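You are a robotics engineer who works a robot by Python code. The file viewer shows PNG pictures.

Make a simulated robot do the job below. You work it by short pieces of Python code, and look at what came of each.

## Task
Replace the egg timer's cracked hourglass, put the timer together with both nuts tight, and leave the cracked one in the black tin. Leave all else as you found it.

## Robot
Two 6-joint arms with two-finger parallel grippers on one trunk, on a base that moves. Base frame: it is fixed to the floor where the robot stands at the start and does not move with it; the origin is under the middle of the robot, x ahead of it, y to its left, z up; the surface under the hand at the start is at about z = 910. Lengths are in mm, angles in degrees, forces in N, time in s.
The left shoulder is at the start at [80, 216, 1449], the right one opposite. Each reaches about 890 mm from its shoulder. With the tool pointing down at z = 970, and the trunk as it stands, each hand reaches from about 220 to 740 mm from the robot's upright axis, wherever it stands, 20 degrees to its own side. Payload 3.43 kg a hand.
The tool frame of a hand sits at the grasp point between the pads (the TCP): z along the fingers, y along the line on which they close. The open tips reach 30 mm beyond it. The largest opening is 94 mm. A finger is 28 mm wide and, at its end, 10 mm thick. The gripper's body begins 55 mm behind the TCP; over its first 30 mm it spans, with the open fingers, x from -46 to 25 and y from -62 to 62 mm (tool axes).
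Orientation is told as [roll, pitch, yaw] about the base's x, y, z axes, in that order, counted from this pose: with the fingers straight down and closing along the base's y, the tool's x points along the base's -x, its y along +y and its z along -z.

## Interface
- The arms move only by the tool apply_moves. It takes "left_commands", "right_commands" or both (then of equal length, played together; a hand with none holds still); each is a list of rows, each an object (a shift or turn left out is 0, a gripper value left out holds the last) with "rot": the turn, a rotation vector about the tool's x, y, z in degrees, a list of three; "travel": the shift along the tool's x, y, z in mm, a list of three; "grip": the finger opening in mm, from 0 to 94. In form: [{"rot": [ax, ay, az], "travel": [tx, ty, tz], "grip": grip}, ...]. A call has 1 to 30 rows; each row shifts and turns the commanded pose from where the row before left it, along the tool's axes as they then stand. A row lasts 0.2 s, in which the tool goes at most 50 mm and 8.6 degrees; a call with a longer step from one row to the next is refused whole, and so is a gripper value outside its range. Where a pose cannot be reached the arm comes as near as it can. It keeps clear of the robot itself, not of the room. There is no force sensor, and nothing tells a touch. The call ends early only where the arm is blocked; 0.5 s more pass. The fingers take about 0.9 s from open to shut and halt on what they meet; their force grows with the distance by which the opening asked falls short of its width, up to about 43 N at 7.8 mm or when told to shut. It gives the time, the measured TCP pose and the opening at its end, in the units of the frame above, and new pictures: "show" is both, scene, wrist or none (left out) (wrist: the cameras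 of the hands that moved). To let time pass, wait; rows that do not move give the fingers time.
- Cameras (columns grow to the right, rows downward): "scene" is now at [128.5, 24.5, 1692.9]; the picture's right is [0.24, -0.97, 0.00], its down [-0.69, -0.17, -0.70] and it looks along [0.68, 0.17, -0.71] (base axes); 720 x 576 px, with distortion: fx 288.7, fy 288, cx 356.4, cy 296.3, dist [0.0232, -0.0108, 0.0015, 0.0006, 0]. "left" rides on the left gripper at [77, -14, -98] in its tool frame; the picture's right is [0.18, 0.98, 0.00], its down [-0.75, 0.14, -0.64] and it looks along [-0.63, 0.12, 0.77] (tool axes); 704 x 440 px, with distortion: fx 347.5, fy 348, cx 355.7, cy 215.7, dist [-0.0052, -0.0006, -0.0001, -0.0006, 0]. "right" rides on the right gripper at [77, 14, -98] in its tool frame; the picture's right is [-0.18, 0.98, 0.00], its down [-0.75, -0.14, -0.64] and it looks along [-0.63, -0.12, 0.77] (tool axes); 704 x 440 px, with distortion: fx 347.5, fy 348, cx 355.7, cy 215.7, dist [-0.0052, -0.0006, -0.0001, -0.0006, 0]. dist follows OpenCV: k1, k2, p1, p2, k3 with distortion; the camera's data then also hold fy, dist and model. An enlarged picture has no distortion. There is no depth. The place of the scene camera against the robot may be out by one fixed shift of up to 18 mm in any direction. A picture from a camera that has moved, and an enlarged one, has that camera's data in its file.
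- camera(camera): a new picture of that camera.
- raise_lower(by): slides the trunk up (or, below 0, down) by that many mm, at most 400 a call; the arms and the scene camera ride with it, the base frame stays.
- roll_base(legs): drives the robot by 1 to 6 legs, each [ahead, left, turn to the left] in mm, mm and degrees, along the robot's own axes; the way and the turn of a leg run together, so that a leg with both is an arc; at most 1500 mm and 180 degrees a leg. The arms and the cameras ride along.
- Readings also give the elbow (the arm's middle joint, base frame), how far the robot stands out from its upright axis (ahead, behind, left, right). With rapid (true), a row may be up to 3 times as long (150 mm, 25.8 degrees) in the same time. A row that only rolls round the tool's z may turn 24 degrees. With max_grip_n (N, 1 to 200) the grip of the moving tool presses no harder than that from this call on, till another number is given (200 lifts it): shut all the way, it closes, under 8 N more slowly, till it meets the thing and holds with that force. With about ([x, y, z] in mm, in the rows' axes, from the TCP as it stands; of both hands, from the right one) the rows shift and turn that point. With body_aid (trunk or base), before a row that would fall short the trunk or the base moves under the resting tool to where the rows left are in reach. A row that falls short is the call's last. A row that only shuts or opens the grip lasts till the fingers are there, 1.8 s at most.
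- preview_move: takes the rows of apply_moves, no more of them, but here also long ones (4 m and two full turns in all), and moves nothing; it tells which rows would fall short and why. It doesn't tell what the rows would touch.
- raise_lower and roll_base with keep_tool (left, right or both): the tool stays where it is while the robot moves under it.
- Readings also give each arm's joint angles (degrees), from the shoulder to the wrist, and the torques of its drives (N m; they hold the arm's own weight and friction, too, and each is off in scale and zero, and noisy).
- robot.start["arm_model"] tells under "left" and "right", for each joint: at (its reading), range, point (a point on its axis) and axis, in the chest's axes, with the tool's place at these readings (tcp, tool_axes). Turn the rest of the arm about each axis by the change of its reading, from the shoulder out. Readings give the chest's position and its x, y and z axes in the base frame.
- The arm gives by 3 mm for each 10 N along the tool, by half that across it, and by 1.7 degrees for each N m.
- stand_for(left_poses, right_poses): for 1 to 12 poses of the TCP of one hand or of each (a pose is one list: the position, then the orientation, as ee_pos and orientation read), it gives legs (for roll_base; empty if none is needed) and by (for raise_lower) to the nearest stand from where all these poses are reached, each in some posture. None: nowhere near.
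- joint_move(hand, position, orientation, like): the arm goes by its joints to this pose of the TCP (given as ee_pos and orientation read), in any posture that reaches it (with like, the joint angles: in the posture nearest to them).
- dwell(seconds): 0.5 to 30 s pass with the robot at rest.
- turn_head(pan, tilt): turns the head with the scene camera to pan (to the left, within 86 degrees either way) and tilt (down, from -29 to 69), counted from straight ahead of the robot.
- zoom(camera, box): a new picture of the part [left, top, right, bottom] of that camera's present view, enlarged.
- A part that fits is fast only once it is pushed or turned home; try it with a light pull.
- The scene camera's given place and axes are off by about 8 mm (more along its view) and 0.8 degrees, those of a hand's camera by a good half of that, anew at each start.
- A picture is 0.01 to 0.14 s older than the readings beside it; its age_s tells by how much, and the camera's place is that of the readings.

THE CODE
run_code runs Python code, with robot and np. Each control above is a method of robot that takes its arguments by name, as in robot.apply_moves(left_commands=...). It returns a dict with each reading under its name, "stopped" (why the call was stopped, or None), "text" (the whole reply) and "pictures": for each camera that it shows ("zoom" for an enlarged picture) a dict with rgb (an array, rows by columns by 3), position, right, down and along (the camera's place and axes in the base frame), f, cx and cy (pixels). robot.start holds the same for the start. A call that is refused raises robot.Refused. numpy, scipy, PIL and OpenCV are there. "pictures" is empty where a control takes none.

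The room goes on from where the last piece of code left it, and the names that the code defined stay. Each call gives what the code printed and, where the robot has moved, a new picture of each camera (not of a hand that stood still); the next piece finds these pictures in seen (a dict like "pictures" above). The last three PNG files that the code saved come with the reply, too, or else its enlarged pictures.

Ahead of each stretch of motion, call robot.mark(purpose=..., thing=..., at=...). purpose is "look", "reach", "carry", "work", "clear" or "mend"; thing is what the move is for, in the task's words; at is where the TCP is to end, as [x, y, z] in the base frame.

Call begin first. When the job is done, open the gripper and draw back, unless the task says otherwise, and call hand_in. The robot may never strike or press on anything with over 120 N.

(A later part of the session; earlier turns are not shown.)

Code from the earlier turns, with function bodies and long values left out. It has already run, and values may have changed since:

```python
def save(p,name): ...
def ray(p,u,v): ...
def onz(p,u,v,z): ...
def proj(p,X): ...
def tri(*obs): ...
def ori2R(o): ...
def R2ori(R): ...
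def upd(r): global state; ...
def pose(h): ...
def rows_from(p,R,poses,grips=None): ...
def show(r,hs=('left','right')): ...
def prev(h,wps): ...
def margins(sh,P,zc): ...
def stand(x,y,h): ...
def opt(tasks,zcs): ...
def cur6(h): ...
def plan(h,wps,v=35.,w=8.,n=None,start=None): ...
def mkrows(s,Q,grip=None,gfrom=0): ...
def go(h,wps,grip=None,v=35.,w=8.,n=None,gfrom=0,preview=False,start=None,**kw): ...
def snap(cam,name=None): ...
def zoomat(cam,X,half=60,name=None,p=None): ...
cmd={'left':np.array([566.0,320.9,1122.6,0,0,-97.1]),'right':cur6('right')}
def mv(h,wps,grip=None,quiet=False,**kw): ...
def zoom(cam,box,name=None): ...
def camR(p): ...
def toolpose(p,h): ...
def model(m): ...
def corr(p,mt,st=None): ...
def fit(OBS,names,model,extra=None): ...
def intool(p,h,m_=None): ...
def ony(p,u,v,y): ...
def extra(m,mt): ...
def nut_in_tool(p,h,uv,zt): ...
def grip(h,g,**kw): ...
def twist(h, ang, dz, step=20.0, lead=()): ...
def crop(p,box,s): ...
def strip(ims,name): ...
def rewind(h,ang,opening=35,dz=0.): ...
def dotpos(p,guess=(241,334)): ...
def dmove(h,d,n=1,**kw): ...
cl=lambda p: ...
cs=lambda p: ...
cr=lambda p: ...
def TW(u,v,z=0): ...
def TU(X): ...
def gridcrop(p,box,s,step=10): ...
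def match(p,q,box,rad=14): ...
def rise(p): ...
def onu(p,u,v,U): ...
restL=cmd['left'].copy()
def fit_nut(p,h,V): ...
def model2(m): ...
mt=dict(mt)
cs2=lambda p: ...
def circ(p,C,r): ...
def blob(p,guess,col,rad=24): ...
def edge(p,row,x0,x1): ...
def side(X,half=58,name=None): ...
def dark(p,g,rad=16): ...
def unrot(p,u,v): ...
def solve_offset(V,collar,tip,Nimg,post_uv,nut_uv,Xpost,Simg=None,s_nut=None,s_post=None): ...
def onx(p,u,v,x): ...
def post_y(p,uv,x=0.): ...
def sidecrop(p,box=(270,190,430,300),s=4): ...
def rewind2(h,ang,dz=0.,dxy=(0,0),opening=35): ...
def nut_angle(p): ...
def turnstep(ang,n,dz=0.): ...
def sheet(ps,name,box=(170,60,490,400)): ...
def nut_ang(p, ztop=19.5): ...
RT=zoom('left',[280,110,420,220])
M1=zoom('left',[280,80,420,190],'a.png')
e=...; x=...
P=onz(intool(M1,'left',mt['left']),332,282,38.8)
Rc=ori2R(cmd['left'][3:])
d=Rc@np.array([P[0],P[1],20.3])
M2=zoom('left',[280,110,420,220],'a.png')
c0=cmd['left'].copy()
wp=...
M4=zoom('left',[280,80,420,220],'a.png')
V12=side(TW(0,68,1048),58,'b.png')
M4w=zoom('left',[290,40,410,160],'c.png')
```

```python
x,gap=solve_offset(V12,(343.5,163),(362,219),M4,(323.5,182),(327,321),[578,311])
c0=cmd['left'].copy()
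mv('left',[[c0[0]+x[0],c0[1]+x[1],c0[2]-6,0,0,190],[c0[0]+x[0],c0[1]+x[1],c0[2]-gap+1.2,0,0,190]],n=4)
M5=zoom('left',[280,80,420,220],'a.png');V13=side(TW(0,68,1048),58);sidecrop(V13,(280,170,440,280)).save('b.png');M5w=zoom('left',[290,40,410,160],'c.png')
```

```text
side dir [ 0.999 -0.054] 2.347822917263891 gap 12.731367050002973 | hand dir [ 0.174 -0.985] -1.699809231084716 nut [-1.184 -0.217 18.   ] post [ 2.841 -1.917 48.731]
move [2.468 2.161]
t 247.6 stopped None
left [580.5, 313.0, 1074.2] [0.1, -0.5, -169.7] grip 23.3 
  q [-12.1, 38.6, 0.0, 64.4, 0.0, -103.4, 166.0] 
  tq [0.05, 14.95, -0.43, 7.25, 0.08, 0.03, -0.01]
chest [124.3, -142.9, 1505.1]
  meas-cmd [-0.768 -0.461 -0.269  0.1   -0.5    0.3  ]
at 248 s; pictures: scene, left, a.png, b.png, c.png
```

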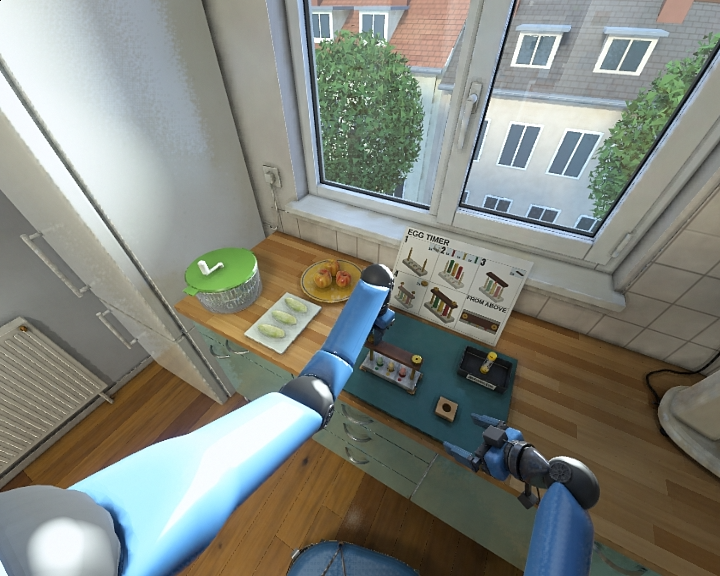

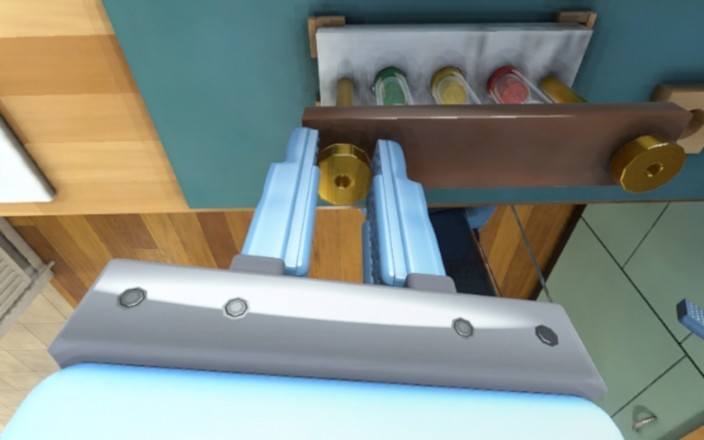

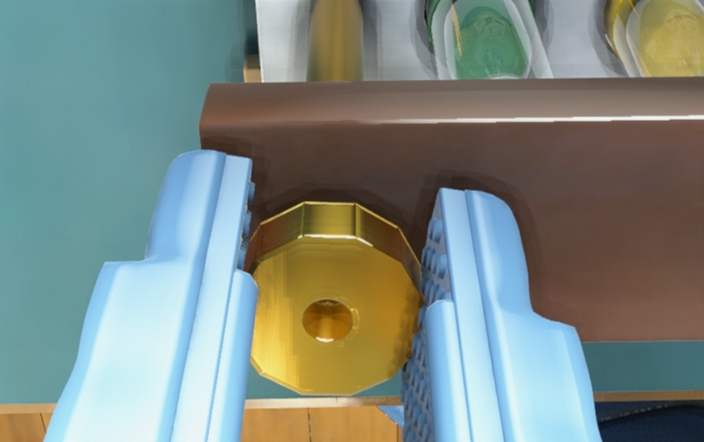

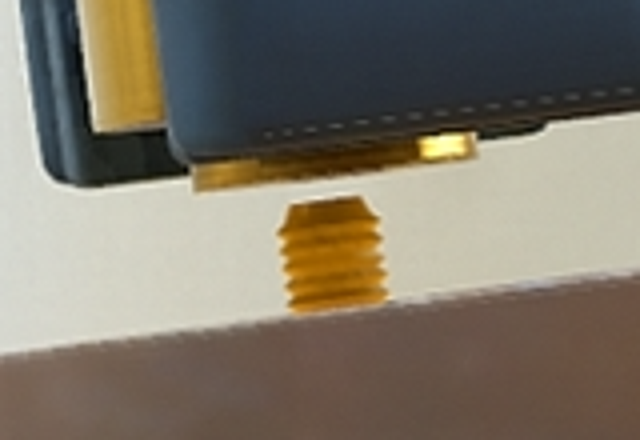

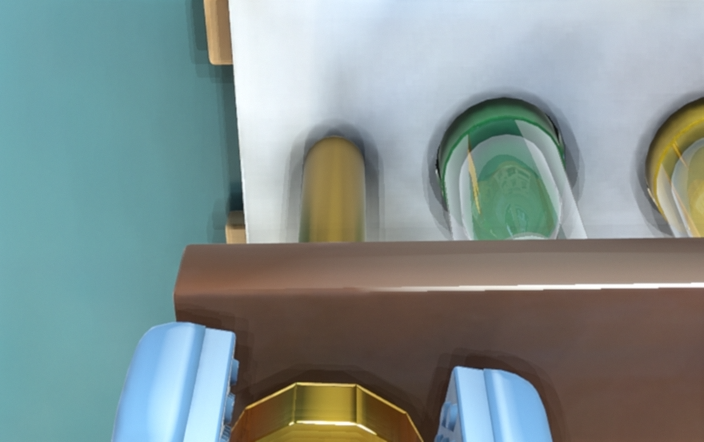

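```python
a_=onz(intool(M4w,'left',mt['left']),170,228,50.7);b_=onz(intool(M5w,'left',mt['left']),174,293,39.2)
pp=onz(intool(M4w,'left',mt['left']),318.5,362,48.0)
print(a_,b_,pp,pp+b_-a_)
ey=(pp+b_-a_)[1]+0.2
Rc=ori2R(cmd['left'][3:]);d=Rc@np.array([-0.75,np.clip(ey,-0.7,0.7),0]);print(d)
robot.mark(purpose='work',thing='left nut',at=[579,312,1067])
c0=cmd['left'].copy()
mv('left',[[c0[0]+d[0],c0[1]+d[1],c0[2]-0.8,0,0,190],[c0[0]+d[0],c0[1]+d[1],c0[2]-4.0,0,0,190]],n=4)
V14=side(TW(0,68,1048),58);sidecrop(V14,(280,170,440,280)).save('b.png');M6=zoom('left',[280,110,420,220],'a.png')
```

```text
[ 16.212 -22.302  50.7  ] [ 13.338 -20.369  39.2  ] [ 2.851 -1.948 48.   ] [-0.023 -0.015 36.5  ]
[-0.707 -0.312  0.   ]
t 248.5 stopped None
left [579.7, 312.6, 1072.1] [0.1, -0.5, -169.7] grip 23.3 
  q [-12.1, 38.4, 0.0, 64.2, 0.0, -103.0, 166.0] 
  tq [-0.35, 14.28, -0.22, 5.88, 0.12, 0.2, -0.05]
chest [124.1, -143.5, 1505.1]
  meas-cmd [-0.861 -0.549  1.631  0.1   -0.5    0.3  ]
at 249 s; pictures: scene, b.png, a.png
```

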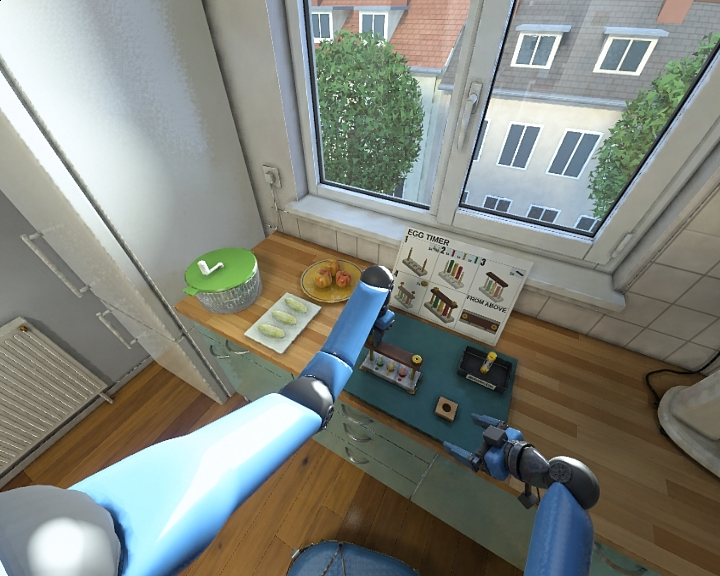

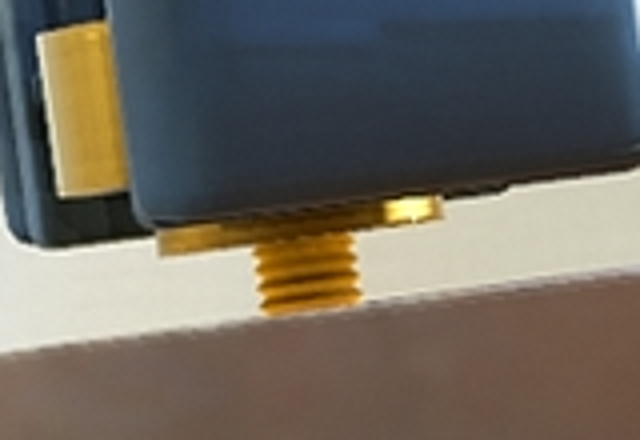

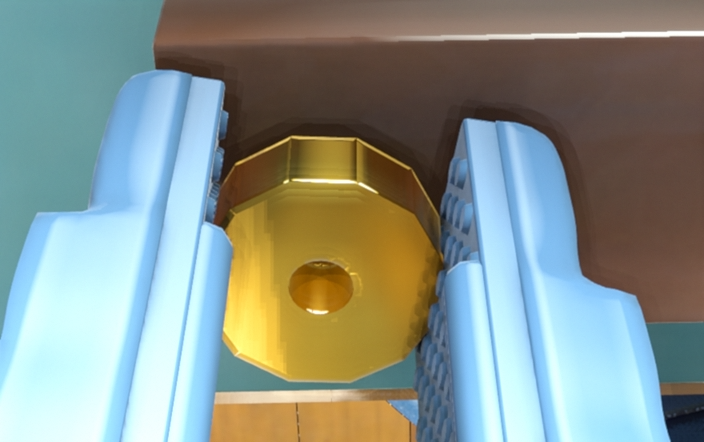

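```python
off=np.array([-1.25,-0.15,0]);c0=cmd['left'].copy();axis=c0[:3]+ori2R(c0[3:])@off
ys=np.linspace(190,-145,41)[1:];Q=np.array([[*(axis-ori2R([0,0,y])@off+[0,0,-0.8*(190-y)/335]),0,0,y] for y in ys])
rows=mkrows(c0,Q)
for i in (0,20):
    r=upd(robot.apply_moves(left_commands=rows[i:i+20]));print(r['stopped'],r['left_joint torques'])
cmd['left']=Q[-1].copy();print(cur6('left')-cmd['left'],axis)
V15=side(TW(0,68,1048),58);strip([sidecrop(p,(280,170,440,280)) for p in (V14,V15)],'b.png');M7=zoom('left',[280,110,420,220],'a.png');print(nut_ang(M7))
```

```text
None [-0.13, 14.48, -0.25, 6.43, 0.24, 0.53, -0.07]
None [-0.89, 13.33, -0.29, 5.17, 0.27, -0.4, -0.14]
[ 0.286 -0.074  1.931 -0.1   -0.1   -0.2  ] [ 579.304  313.08  1070.469]
(array([-1.019, -0.11 , 17.977,  6.313]), np.float64(28.5570694424856))
at 257 s; pictures: scene, left, b.png, a.png
```

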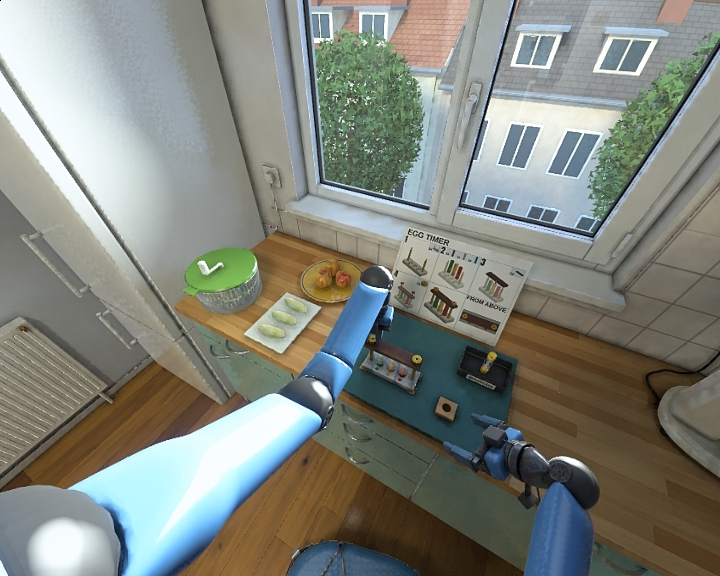

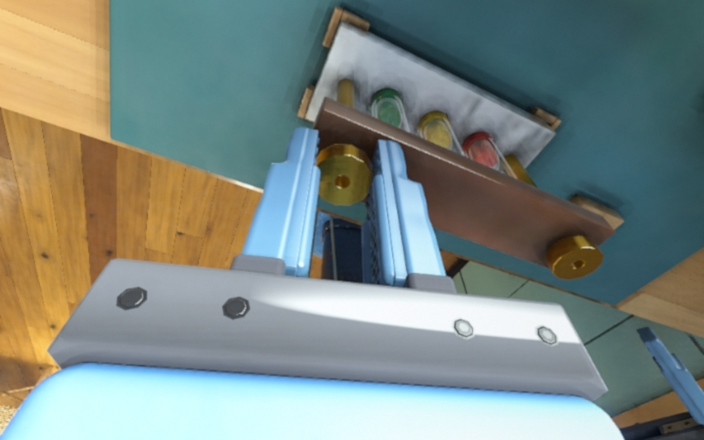

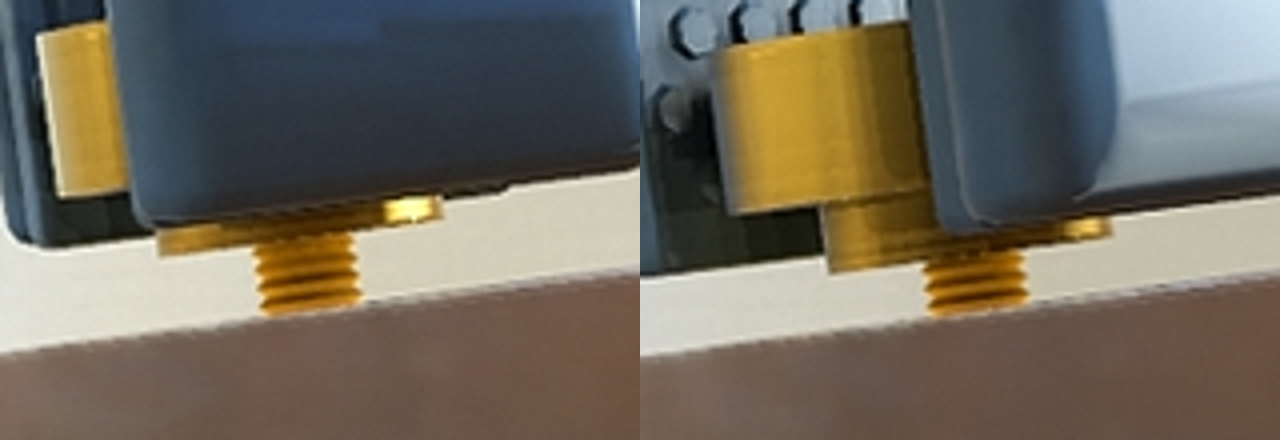

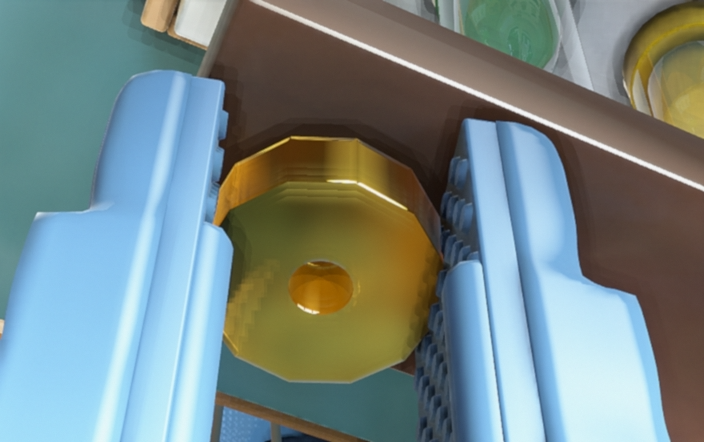

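```python
Hs=[];Vs=[]
dxy=axis[:2]-cmd['left'][:2]-[0.3,0.2];dz=1.4
for i in range(3):
    rewind2('left',335,dz=dz,dxy=dxy)
    Hs.append(zoom('left',[280,110,420,220]));x,_=nut_ang(Hs[-1]);print('open',x)
    if abs(x[0])>1.6 or abs(x[1])>1.6: print('off centre');break
    grip('left',0,max_grip_n=30)
    r=twist('left',-335,-0.93,step=22.8)
    Hs.append(zoom('left',[280,110,420,220]));Vs.append(side(TW(0,68,1048),58));print('end',nut_ang(Hs[-1])[0])
    if r['stopped'] or r['left_grip_width']<20: break
    dxy=(ori2R([0,0,190])@np.array([x[0],x[1],0]))[:2]*0.5;dz=0
sheet(Hs,'a.png')
if Vs: strip([sidecrop(p,(280,170,440,280),3) for p in Vs],'c.png')
```

```text
t 261.6 stopped None
left [579.0, 312.7, 1071.2] [0.4, -0.1, -169.6] grip 35.8 
  q [-11.9, 37.8, 0.0, 65.2, 0.2, -103.3, 166.0] 
  tq [0.09, 14.78, -0.09, 7.51, 0.06, -0.06, -0.02]
chest [123.7, -143.8, 1504.6]
open [-0.336  0.336 19.58  11.46 ]
t 262.3 stopped None
left [578.6, 312.9, 1072.3] [0.4, -0.1, -169.6] grip 24.8 
  q [-11.9, 37.9, 0.0, 65.0, 0.3, -103.3, 166.0] 
  tq [0.84, 15.07, -0.31, 6.59, 0.08, 0.06, -0.07]
chest [123.3, -144.0, 1504.6]
t 266.0 stopped None
left [577.4, 312.2, 1071.6] [-0.3, -0.3, -144.9] grip 24.7 
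  q [-12.1, 38.1, 0.0, 64.7, -0.2, -103.2, -169.1] 
  tq [0.67, 14.47, 0.16, 7.02, -0.03, 0.18, -0.04]
chest [123.4, -143.9, 1504.6]
  meas-cmd [-1.604 -0.68   1.461 -0.3   -0.3    0.1  ]
end [ 0.774 -0.071 19.076 11.308]
t 270.0 stopped None
left [577.4, 312.7, 1071.5] [0.4, -0.4, -169.5] grip 34.7 
  q [-11.9, 38.0, 0.0, 64.7, 0.3, -103.2, 166.0] 
  tq [0.54, 15.34, -0.36, 7.11, 0.11, 0.01, -0.03]
chest [123.5, -143.8, 1504.6]
open [ 0.037 -0.034 19.827 15.823]
t 271.0 stopped None
left [578.0, 310.9, 1069.4] [0.2, -0.1, -169.5] grip 23.4 
  q [-12.0, 37.7, 0.0, 65.3, 0.1, -103.1, 166.1] 
  tq [-0.04, 14.53, -0.73, 6.87, 0.02, 0.16, -0.04]
chest [123.5, -143.9, 1504.6]
t 274.7 stopped None
left [576.5, 311.8, 1070.5] [-0.2, -0.4, -144.8] grip 23.2 
  q [-12.0, 37.8, 0.0, 64.9, 0.0, -103.1, -169.1] 
  tq [1.98, 15.72, 0.02, 7.71, -0.18, -0.1, 0.02]
chest [124.0, -144.1, 1504.6]
  meas-cmd [-2.368 -0.885  1.291 -0.2   -0.4    0.2  ]
end [ 0.263 -0.112 19.805 22.198]
t 278.7 stopped None
left [576.9, 311.5, 1070.4] [0.2, -0.5, -169.4] grip 35.2 
  q [-12.1, 38.0, 0.0, 64.6, 0.1, -103.1, 166.2] 
  tq [0.0, 15.05, 0.01, 6.72, -0.02, 0.05, -0.11]
chest [123.6, -143.8, 1504.6]
open [-0.054 -0.574 19.823 26.09 ]
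t 280.3 stopped None
left [577.0, 311.8, 1070.5] [-0.1, -0.1, -169.5] grip 25.0 
  q [-12.1, 37.7, 0.0, 65.2, -0.1, -103.0, 166.3] 
  tq [-0.35, 15.02, -0.2, 7.17, 0.25, -0.21, -0.06]
chest [123.9, -143.3, 1504.6]
t 283.9 stopped None
left [578.7, 311.8, 1069.6] [-0.1, -0.1, -144.8] grip 25.0 
  q [-12.0, 37.7, 0.0, 65.0, -0.1, -102.7, -169.2] 
  tq [-1.25, 13.84, -0.64, 5.77, 0.28, -0.24, 0.08]
chest [124.0, -143.7, 1504.6]
  meas-cmd [-0.184 -0.905  1.321 -0.1   -0.1    0.2  ]
end [-0.228 -0.16  19.453 25.749]
at 284 s; pictures: scene, a.png, c.png
```

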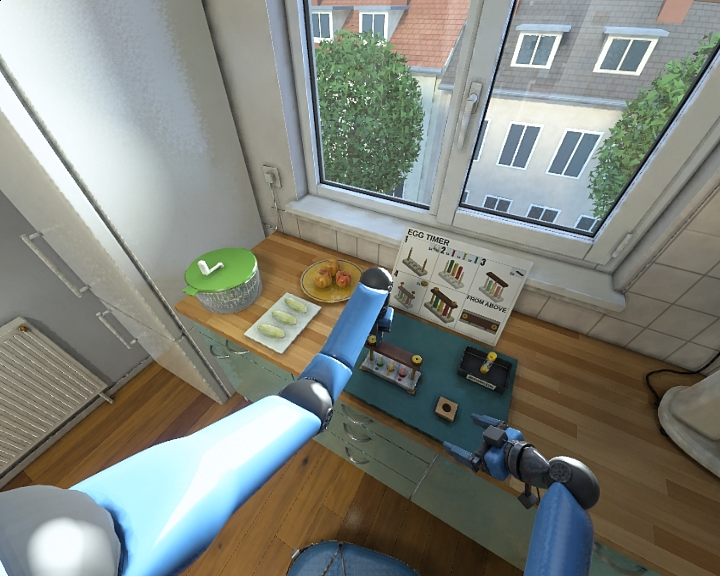

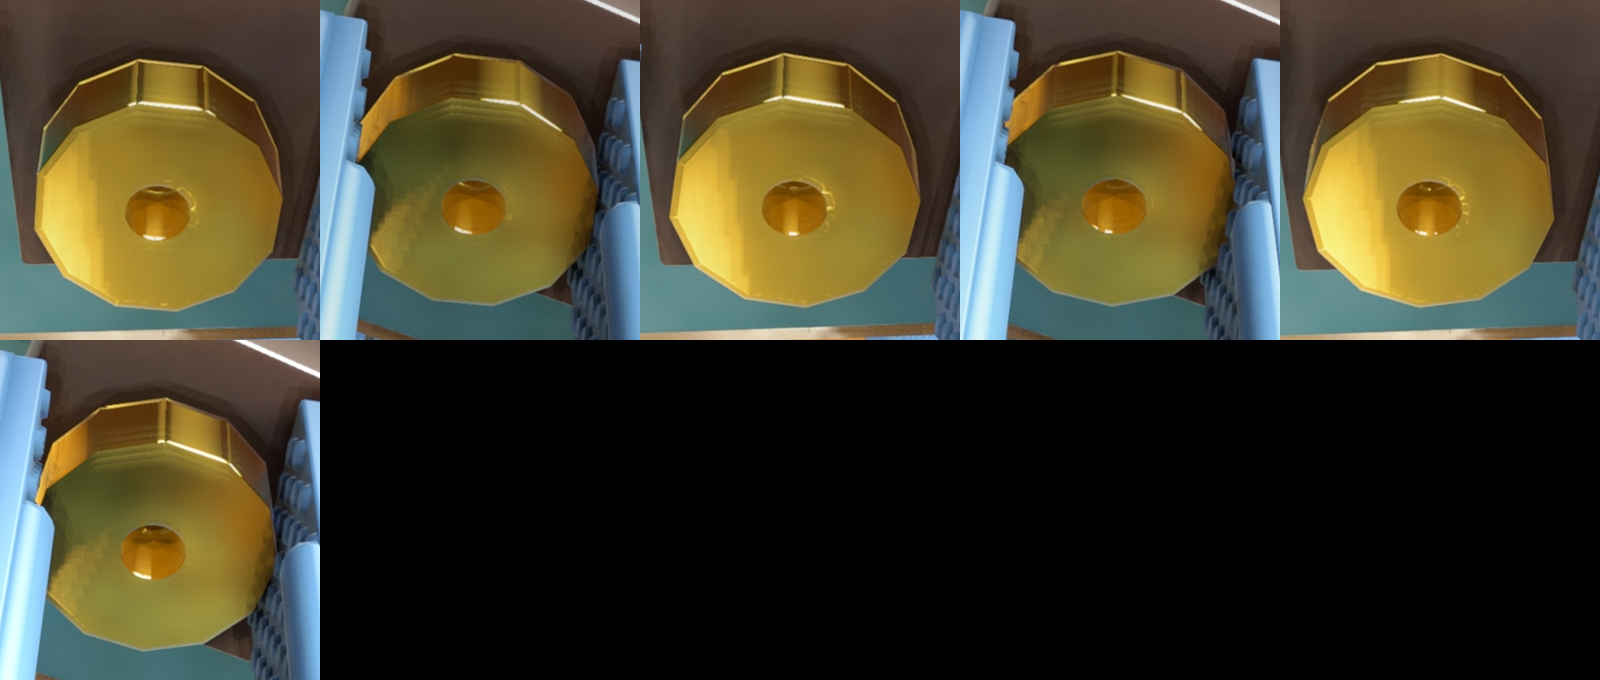

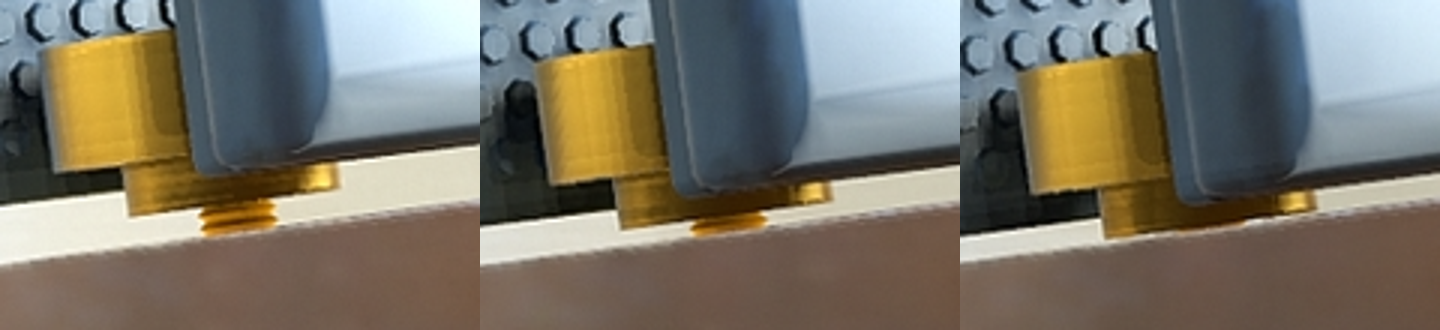

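```python
rewind2('left',300,dz=-0.3)
grip('left',0,max_grip_n=200)
Ts=[zoom('left',[280,110,420,220])];print(nut_ang(Ts[-1]))
r=turnstep(115,7);print(nut_ang(Ts[-1]))
last=nut_ang(Ts[-1])[1]
for i in range(12):
    tq=abs(r['left_joint torques'][6]);stp=8 if tq>0.4 else 14
    r=turnstep(stp,1 if stp<9 else 2);x,a_=nut_ang(Ts[-1]);turned=((last-a_+5)%30)-5;last=a_
    print('   nut',x,'turned',round(turned,1),'of',stp)
    if r['stopped'] or abs(r['left_joint torques'][6])>0.9 or (tq>0.4 and turned<0.45*stp): break
sheet(Ts,'a.png');V16=side(TW(0,68,1048),58,'b.png');sidecrop(V16,(280,170,440,280)).save('c.png')
```

```text
t 287.8 stopped None
left [577.5, 312.9, 1069.6] [0.0, -0.2, 155.5] grip 34.8 
  q [-12.0, 37.6, 0.0, 65.2, 0.0, -102.9, 131.2] 
  tq [0.15, 14.32, -0.15, 7.24, 0.03, 0.02, -0.07]
chest [123.6, -143.9, 1504.6]
t 288.6 stopped None
left [577.9, 312.3, 1067.1] [0.0, -0.2, 155.5] grip 22.8 
  q [-12.0, 37.6, 0.0, 64.9, 0.0, -102.7, 131.1] 
  tq [0.31, 14.97, -0.7, 7.0, 0.21, -0.02, 0.0]
chest [123.6, -143.8, 1504.6]
(array([ 0.373, -0.047, 19.091, 21.915]), np.float64(13.506144825723652))
cmd yaw 40.0 lag 0.4 tq [-0.21, 13.43, -0.43, 6.78, 0.29, -0.31, -0.25] grip 22.8 None
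(array([ 0.777, -0.151, 18.51 , 22.766]), np.float64(17.69185126908073))
cmd yaw 26.0 lag 0.8 tq [1.2, 14.65, -0.19, 7.31, 0.01, -0.49, -0.44] grip 23.1 None
   nut [ 0.926 -0.159 18.232 21.248] turned 12.1 of 14
cmd yaw 18.0 lag 0.9 tq [0.66, 14.64, -0.26, 7.31, -0.09, -0.44, -0.51] grip 23.2 None
   nut [ 0.757 -0.166 18.307 20.145] turned 6.8 of 8
cmd yaw 10.0 lag 1.3 tq [1.76, 15.89, -0.48, 7.09, -0.22, -0.17, -0.68] grip 23.5 None
   nut [ 0.425 -0.162 18.258 18.416] turned 5.9 of 8
cmd yaw 2.0 lag 0.9 tq [0.82, 16.18, -0.4, 7.38, 0.21, -0.02, -0.44] grip 24.3 None
   nut [ 0.667 -0.201 18.211  9.443] turned -0.6 of 8
at 293 s; pictures: scene, left, a.png, b.png, c.png
```

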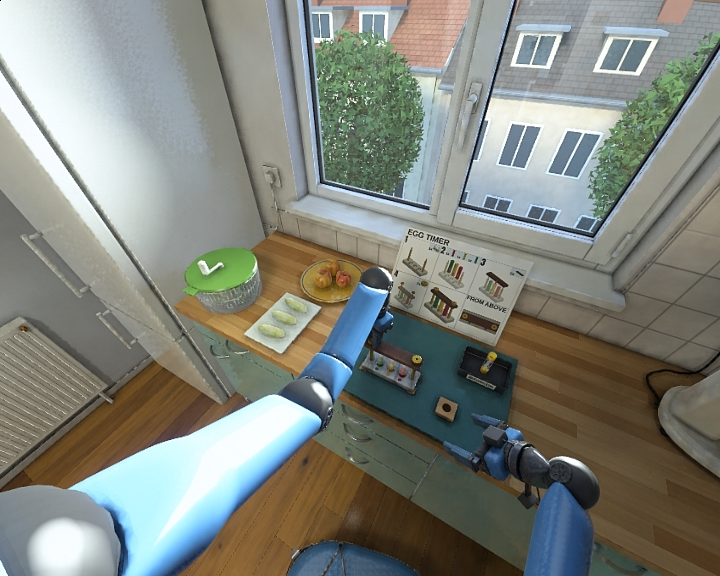

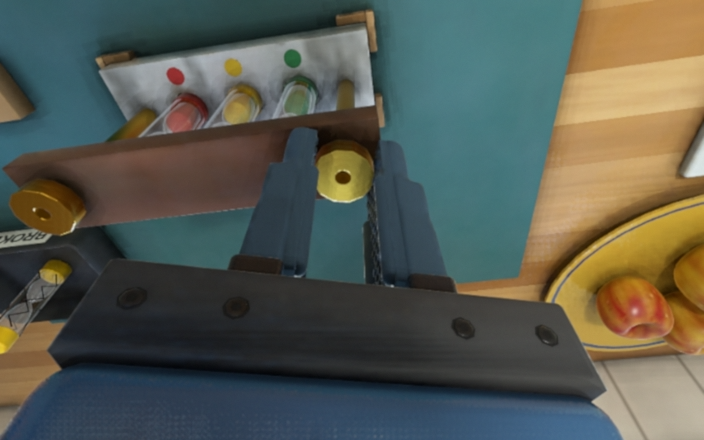

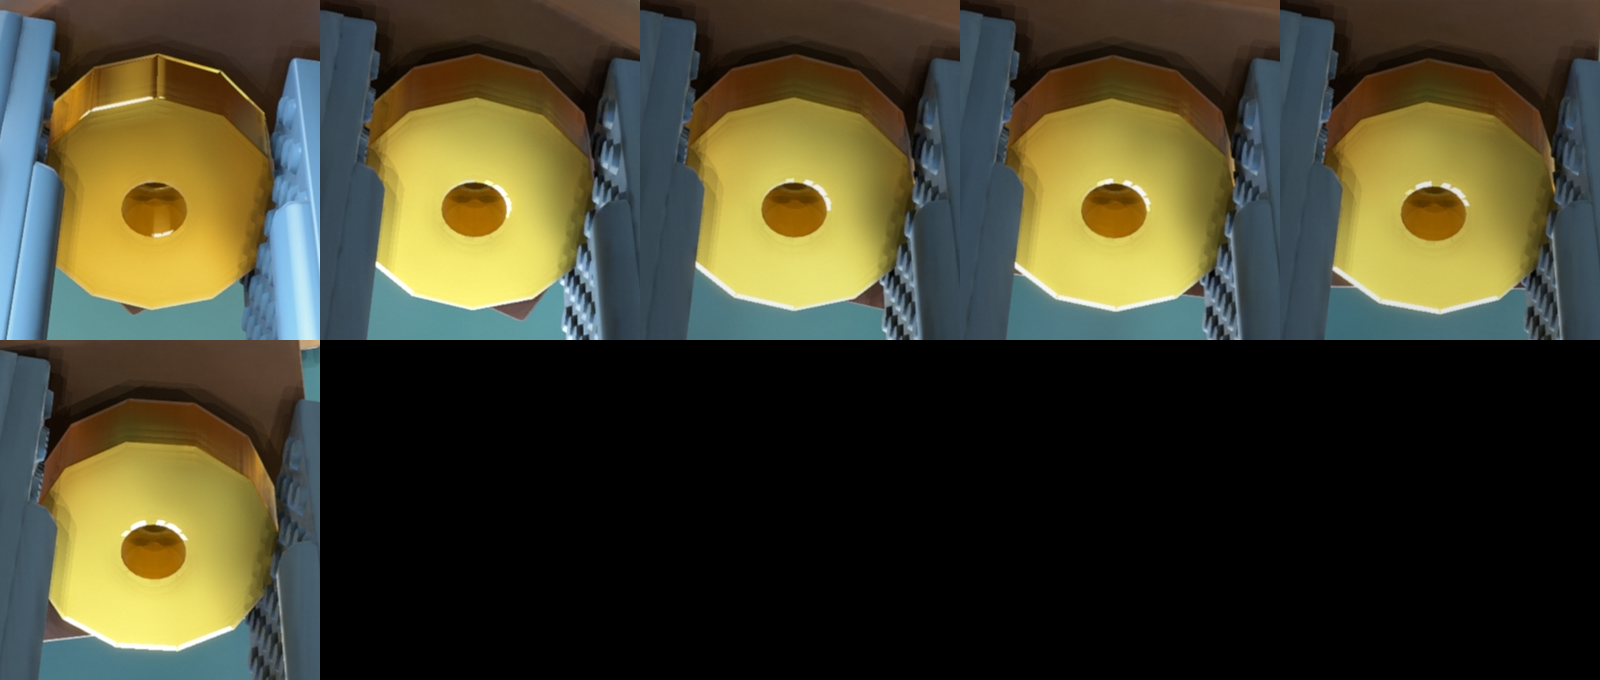

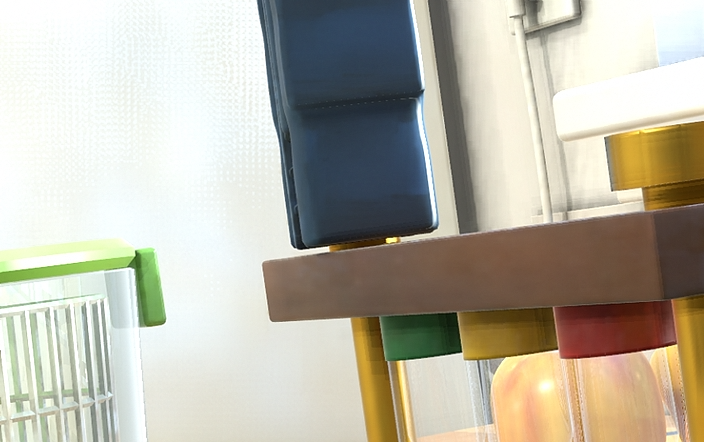

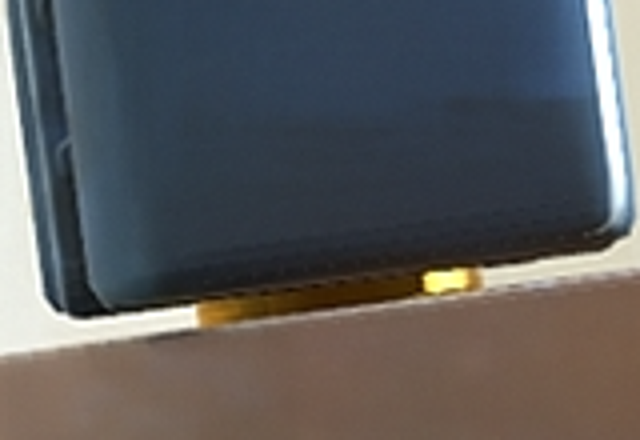

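```python
robot.mark(purpose='clear',thing='left nut',at=[455,430,1095])
grip('left',40)
c0=cmd['left'].copy()
mv('left',[[c0[0]-2,c0[1]+2,1094,0,0,2],[530,360,1108,0,0,2],[455,430,1100,0,0,2]],grip=94,gfrom=2,v=32)
Fz=zoom('scene',[345,325,440,401],'a.png');Fs=side(TW(0,0,1000),95,'b.png');Fw=zoom('scene',[300,290,540,482],'c.png')
```

```text
t 294.5 stopped None
left [579.7, 314.8, 1068.6] [-0.2, 0.4, 2.4] grip 40.2 
  q [-12.0, 38.1, 0.0, 64.1, 0.0, -102.7, -22.0] 
  tq [0.48, 15.1, -0.14, 6.9, 0.04, 0.01, 0.02]
chest [124.4, -142.0, 1505.5]
t 297.0 stopped None
left [454.5, 429.3, 1100.4] [-0.2, 0.1, 2.3] grip 93.8 
  q [5.4, 31.5, 0.0, 81.6, 0.1, -113.3, -39.3] 
  tq [0.28, 13.43, -0.61, 6.94, 0.05, -0.18, -0.03]
chest [124.1, -141.7, 1505.5]
  meas-cmd [-0.5 -0.7  0.4 -0.2  0.1  0.3]
at 297 s; pictures: scene, left, a.png, b.png, c.png
```

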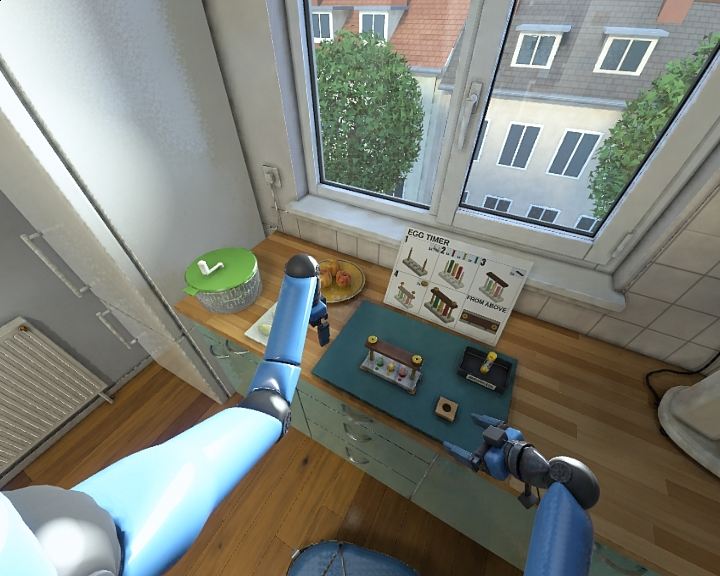

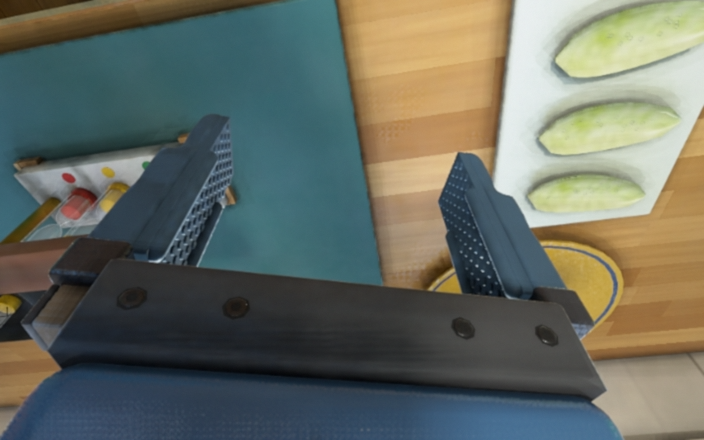

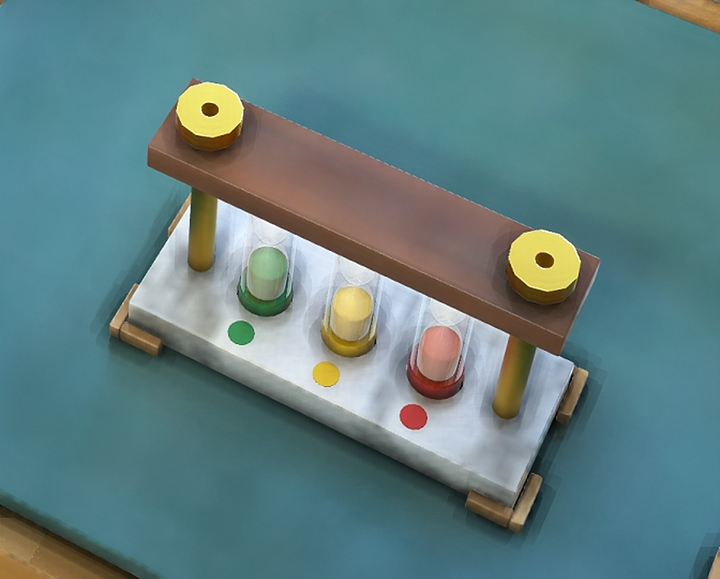

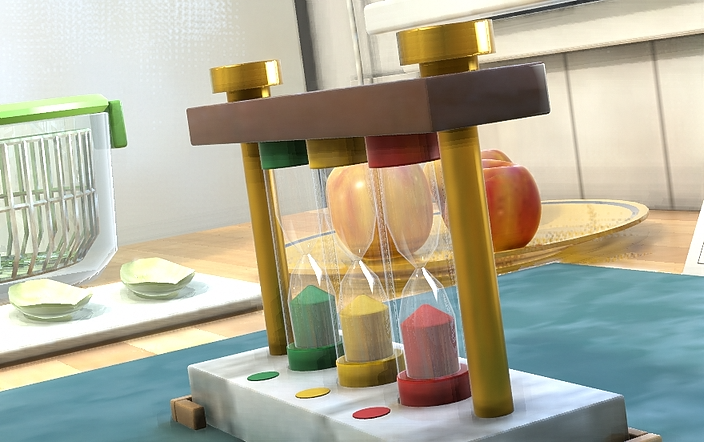

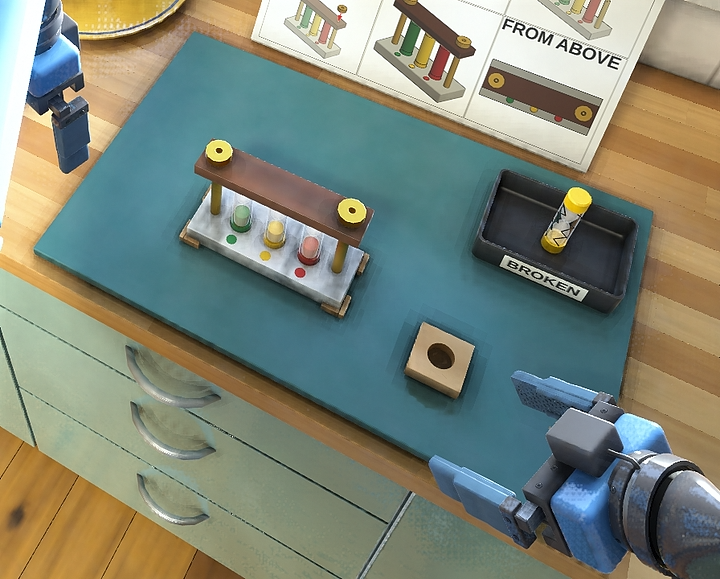

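Request:
hand_in()

```text
Handed in.
```

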